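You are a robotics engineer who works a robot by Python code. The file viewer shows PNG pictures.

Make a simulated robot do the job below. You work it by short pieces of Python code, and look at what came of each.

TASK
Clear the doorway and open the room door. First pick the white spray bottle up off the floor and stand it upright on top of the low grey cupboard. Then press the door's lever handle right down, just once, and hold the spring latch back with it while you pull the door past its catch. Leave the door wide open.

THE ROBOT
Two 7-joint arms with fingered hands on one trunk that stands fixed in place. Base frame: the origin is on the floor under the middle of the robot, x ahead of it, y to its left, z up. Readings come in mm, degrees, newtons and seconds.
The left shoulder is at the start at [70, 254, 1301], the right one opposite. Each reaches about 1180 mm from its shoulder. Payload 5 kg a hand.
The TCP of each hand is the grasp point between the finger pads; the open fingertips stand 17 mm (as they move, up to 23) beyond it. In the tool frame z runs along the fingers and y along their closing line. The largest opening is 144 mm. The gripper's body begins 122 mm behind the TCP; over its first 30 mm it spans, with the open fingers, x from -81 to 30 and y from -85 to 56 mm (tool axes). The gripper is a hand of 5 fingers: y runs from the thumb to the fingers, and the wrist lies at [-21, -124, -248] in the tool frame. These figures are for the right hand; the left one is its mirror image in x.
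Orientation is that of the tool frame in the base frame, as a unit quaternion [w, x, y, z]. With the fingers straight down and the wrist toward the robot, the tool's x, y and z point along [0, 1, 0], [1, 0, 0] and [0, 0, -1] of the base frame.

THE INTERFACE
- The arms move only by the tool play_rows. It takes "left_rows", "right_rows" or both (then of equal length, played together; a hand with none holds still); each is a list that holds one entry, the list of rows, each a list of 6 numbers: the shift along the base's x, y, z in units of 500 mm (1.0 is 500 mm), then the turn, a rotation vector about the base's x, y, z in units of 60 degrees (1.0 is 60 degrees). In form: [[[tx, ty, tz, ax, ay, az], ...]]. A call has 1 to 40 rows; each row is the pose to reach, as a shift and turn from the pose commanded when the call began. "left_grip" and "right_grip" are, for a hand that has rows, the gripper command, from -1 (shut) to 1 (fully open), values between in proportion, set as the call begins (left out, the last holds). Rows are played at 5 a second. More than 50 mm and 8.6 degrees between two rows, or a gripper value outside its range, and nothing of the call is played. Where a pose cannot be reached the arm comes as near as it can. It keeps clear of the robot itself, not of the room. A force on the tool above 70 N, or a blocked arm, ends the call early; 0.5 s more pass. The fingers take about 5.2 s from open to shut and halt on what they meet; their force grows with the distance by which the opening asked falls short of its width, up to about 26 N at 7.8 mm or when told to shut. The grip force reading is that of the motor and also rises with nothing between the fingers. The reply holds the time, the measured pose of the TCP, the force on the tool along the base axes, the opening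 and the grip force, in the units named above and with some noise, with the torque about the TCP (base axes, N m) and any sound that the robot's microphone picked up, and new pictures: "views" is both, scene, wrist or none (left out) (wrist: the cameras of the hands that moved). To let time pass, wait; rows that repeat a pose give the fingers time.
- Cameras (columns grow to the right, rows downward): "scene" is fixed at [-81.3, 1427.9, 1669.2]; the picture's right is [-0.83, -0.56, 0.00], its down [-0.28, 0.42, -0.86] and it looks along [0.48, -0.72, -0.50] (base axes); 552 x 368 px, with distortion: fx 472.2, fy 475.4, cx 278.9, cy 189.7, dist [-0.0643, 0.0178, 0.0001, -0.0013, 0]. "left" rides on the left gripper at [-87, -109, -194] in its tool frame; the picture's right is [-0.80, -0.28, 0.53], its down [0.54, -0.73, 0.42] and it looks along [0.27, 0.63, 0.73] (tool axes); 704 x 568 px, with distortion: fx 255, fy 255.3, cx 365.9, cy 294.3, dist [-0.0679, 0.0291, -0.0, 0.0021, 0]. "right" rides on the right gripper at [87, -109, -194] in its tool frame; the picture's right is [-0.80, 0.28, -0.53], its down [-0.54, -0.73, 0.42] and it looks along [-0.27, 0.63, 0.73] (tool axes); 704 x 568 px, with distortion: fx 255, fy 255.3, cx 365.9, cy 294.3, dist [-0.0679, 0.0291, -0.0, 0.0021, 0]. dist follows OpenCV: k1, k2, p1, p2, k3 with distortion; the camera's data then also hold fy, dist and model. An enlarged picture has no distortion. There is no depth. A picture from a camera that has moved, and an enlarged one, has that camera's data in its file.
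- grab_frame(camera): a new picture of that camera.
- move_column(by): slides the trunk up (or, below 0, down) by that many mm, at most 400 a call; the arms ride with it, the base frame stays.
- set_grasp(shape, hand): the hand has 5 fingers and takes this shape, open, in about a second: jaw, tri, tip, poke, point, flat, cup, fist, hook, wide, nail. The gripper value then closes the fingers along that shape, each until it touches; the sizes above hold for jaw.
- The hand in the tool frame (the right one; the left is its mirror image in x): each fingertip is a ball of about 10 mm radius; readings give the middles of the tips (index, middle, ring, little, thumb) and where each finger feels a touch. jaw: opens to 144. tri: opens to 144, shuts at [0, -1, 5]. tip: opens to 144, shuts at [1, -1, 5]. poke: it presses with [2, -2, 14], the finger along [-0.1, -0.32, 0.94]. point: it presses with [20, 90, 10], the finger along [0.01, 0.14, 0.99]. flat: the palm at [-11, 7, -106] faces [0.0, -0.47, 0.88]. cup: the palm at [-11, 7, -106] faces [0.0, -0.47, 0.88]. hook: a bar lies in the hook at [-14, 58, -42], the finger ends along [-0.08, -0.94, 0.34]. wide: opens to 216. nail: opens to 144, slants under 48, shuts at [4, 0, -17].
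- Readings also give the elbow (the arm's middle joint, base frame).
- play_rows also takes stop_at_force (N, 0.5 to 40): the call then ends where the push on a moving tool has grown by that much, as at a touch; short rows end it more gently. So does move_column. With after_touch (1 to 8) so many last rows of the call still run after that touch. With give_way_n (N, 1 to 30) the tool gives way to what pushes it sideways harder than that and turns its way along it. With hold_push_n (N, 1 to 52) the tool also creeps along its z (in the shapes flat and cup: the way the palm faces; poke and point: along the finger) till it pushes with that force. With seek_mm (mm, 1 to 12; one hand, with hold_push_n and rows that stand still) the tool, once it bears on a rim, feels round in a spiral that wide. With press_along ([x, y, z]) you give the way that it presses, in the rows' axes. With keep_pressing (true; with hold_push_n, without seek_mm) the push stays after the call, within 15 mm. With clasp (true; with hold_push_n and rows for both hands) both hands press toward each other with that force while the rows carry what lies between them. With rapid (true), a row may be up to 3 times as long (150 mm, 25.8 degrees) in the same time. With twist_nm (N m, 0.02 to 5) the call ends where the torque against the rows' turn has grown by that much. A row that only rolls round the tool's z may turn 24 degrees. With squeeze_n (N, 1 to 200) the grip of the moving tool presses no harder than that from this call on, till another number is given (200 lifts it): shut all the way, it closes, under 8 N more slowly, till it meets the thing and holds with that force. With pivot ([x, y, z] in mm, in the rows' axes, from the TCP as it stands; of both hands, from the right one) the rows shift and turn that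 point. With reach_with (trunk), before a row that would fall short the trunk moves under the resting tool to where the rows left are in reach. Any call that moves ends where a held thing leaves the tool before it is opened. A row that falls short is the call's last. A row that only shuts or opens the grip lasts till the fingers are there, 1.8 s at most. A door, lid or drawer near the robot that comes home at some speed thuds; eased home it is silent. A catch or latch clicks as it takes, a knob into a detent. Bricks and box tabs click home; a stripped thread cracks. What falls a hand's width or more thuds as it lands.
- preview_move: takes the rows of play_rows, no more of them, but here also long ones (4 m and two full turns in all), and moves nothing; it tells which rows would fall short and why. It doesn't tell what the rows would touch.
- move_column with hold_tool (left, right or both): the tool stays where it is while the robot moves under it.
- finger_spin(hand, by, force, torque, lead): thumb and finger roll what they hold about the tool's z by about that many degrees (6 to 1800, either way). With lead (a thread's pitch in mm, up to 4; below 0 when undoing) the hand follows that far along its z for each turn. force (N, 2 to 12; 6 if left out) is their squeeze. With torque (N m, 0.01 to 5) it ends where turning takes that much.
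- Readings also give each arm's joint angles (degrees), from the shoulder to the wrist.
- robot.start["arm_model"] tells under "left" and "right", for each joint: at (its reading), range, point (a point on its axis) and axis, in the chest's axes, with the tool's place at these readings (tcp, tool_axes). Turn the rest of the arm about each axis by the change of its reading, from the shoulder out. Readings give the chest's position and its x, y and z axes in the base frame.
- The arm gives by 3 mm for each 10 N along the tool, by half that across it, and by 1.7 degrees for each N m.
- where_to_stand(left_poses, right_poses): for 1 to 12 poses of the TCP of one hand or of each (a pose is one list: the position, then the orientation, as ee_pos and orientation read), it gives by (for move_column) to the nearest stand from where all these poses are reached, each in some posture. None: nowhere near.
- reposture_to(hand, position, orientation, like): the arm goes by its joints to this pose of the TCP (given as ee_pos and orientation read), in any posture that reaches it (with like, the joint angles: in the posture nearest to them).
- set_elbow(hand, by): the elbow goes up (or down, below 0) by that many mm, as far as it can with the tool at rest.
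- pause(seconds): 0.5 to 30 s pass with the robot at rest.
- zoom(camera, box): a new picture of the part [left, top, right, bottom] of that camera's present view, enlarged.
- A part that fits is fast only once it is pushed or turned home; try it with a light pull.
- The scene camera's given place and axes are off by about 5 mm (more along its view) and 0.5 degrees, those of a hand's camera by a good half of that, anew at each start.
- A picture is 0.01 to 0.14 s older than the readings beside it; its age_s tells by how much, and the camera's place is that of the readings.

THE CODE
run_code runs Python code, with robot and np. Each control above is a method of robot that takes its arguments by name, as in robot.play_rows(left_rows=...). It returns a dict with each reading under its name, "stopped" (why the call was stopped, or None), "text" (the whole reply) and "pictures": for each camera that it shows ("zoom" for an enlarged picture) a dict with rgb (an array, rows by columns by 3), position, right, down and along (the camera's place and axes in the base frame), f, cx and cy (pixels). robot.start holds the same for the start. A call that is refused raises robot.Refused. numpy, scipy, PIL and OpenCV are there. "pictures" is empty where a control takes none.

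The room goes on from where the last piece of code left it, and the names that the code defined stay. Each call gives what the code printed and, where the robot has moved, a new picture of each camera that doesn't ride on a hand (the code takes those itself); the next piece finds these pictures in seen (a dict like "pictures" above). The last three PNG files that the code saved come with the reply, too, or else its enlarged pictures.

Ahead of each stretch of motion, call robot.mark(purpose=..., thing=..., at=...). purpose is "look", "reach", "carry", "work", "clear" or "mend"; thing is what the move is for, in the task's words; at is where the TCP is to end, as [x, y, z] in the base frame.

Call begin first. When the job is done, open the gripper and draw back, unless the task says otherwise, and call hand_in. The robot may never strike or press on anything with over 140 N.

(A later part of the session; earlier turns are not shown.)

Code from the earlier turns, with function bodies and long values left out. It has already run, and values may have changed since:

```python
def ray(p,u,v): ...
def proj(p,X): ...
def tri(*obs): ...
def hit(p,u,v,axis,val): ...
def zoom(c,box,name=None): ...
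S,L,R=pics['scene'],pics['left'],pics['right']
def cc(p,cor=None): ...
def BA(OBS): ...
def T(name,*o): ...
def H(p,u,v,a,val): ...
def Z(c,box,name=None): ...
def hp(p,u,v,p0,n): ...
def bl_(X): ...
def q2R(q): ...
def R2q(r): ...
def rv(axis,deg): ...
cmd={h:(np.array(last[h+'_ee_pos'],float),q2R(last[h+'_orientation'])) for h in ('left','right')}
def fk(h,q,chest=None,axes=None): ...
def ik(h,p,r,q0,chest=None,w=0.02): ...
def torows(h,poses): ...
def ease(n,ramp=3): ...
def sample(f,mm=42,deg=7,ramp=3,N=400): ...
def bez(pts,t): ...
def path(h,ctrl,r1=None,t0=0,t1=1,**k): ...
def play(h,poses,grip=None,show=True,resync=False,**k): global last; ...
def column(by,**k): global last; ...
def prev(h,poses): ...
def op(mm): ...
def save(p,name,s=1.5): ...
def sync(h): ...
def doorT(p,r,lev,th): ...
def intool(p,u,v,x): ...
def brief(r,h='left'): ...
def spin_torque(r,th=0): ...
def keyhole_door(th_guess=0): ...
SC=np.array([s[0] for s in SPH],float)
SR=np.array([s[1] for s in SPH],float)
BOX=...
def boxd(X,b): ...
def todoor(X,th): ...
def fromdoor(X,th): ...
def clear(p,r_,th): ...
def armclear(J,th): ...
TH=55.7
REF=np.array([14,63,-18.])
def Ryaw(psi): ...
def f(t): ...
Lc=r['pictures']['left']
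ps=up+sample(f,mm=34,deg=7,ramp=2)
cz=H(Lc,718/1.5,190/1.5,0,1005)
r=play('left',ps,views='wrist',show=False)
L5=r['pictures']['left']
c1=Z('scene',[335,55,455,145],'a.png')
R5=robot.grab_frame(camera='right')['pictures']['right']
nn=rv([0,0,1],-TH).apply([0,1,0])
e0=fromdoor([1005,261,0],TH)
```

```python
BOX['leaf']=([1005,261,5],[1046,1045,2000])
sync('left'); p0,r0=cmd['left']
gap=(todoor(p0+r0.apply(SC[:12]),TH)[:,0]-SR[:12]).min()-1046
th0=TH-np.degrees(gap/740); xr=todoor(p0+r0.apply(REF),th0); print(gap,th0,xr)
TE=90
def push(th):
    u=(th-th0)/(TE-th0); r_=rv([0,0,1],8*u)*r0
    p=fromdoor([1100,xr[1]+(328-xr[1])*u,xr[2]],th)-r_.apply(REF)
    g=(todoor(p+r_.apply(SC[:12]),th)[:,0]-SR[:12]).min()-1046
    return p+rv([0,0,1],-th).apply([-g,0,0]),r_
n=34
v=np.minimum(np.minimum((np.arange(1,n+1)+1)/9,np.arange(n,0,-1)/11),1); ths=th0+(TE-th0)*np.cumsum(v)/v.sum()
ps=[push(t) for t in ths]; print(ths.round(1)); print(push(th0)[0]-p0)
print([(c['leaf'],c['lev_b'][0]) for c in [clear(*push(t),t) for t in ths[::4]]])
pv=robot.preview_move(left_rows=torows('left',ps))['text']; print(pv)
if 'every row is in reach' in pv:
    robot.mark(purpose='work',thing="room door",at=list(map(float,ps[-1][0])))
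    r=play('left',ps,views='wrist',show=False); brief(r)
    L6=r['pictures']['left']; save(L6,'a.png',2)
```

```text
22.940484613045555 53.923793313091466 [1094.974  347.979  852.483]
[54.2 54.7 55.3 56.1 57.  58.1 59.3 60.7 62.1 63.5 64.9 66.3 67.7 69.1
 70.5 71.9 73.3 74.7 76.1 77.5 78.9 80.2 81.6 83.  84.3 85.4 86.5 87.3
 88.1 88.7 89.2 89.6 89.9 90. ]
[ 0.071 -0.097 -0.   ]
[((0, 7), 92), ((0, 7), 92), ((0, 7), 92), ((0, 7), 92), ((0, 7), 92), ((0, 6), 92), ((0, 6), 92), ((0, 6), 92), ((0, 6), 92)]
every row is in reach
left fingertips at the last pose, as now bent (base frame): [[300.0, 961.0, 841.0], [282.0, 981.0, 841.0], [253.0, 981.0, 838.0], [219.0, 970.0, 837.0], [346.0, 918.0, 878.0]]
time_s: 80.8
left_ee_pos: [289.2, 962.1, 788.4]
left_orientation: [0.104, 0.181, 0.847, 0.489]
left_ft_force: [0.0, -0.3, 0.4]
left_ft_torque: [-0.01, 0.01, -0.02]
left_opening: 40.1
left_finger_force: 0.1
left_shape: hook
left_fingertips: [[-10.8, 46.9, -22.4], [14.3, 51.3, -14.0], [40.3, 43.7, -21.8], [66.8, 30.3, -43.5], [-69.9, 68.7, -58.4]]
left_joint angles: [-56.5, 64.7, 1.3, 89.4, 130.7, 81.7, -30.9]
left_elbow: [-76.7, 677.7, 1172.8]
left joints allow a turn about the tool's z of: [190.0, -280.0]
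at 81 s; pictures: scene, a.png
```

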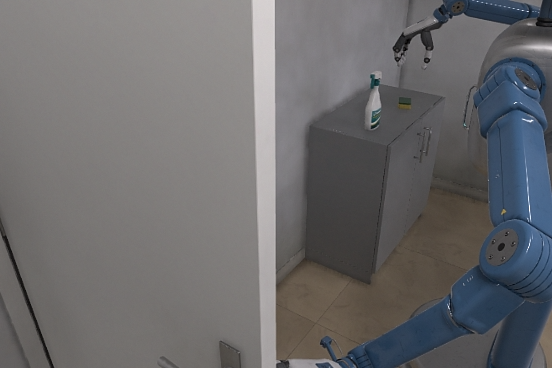

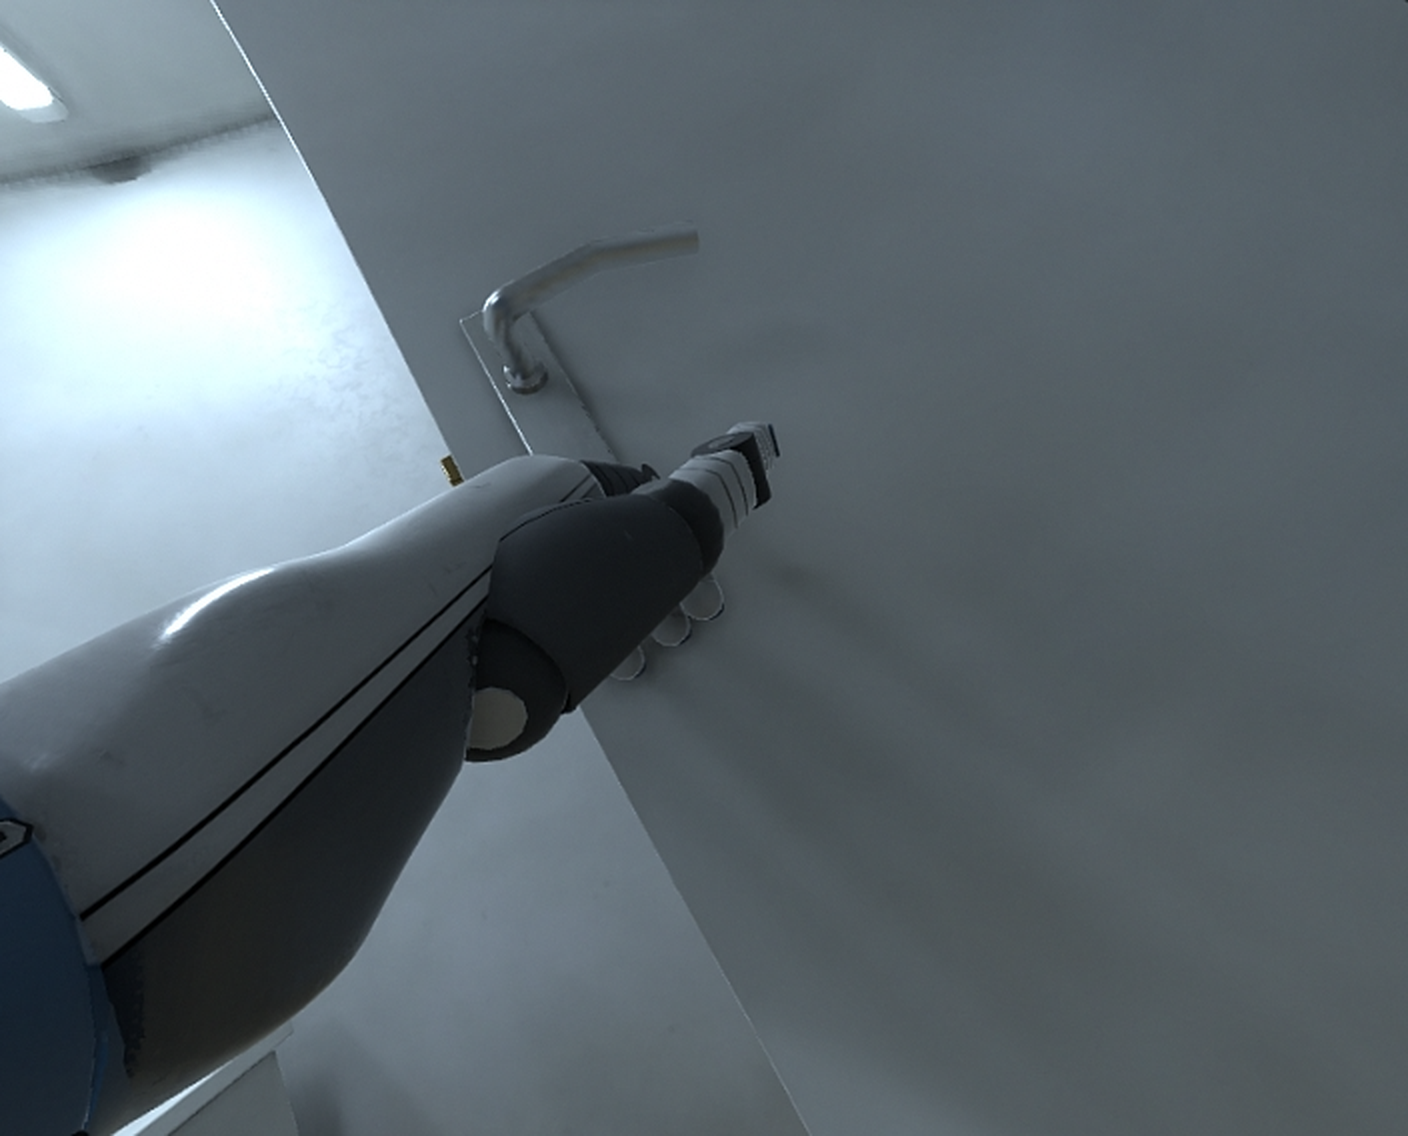

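```python
def door_angle():
    p=robot.grab_frame(camera='scene')['pictures']['scene']; p['cam']='S'
    g=p['rgb'].astype(float).mean(2)[145:156].mean(0); u=np.argmin(np.diff(g[200:330]))+200.5
    ts=np.arange(70,110,.05); z=H(p,u,150,0,217)[2]
    return u,ts[np.argmin([abs(proj(cc(p),fromdoor([1046,261,z],t))[0,0]-u) for t in ts])]
print(door_angle())
sync('left'); p0,r0=cmd['left']
E=np.array([335,745,830.])
ps=path('left',[p0+[0,-90,0],E],rv([0,0,1],-25)*r0,t0=0.15,mm=36)
robot.mark(purpose='clear',thing='room door',at=list(map(float,E)))
r=play('left',ps,grip=1,views='wrist',show=False); brief(r)
save(r['pictures']['left'],'a.png')
print(door_angle())
c1=Z('scene',[335,55,455,145],'b.png')
```

```text
(np.float64(274.5), np.float64(90.29999999999885))
time_s: 83.6
left_ee_pos: [333.9, 743.9, 830.1]
left_orientation: [0.208, 0.358, 0.787, 0.457]
left_ft_force: [0.6, -0.2, -0.1]
left_ft_torque: [-0.01, -0.01, -0.01]
left_opening: 40.1
left_finger_force: 0.1
left_shape: hook
left_fingertips: [[-10.8, 46.9, -22.4], [14.3, 51.3, -14.0], [40.3, 43.7, -21.8], [66.8, 30.3, -43.5], [-69.9, 68.7, -58.4]]
left_joint angles: [-59.7, 84.0, -21.3, 111.5, 122.6, 103.9, -25.5]
left_elbow: [33.3, 718.4, 1253.4]
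left joints allow a turn about the tool's z of: [190.0, -130.0]
(np.float64(274.5), np.float64(90.29999999999885))
at 84 s; pictures: scene, a.png, b.png
```

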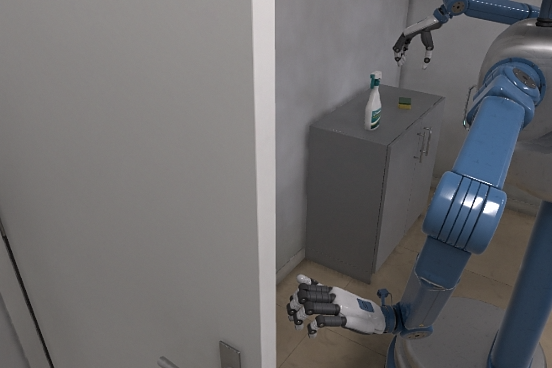

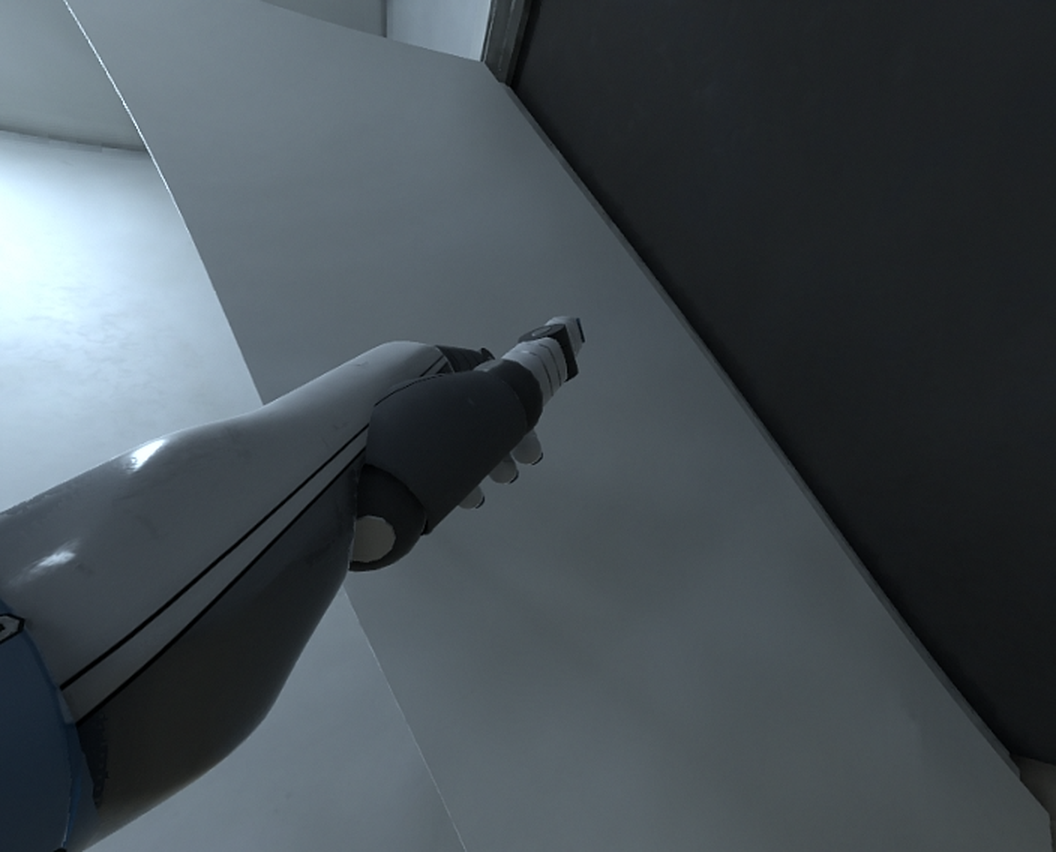

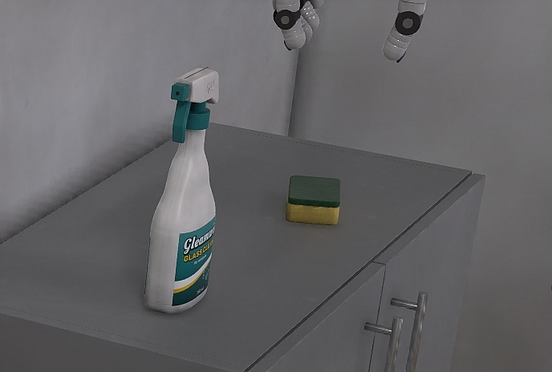

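Request:
hand_in()

```text
Handed in.
```

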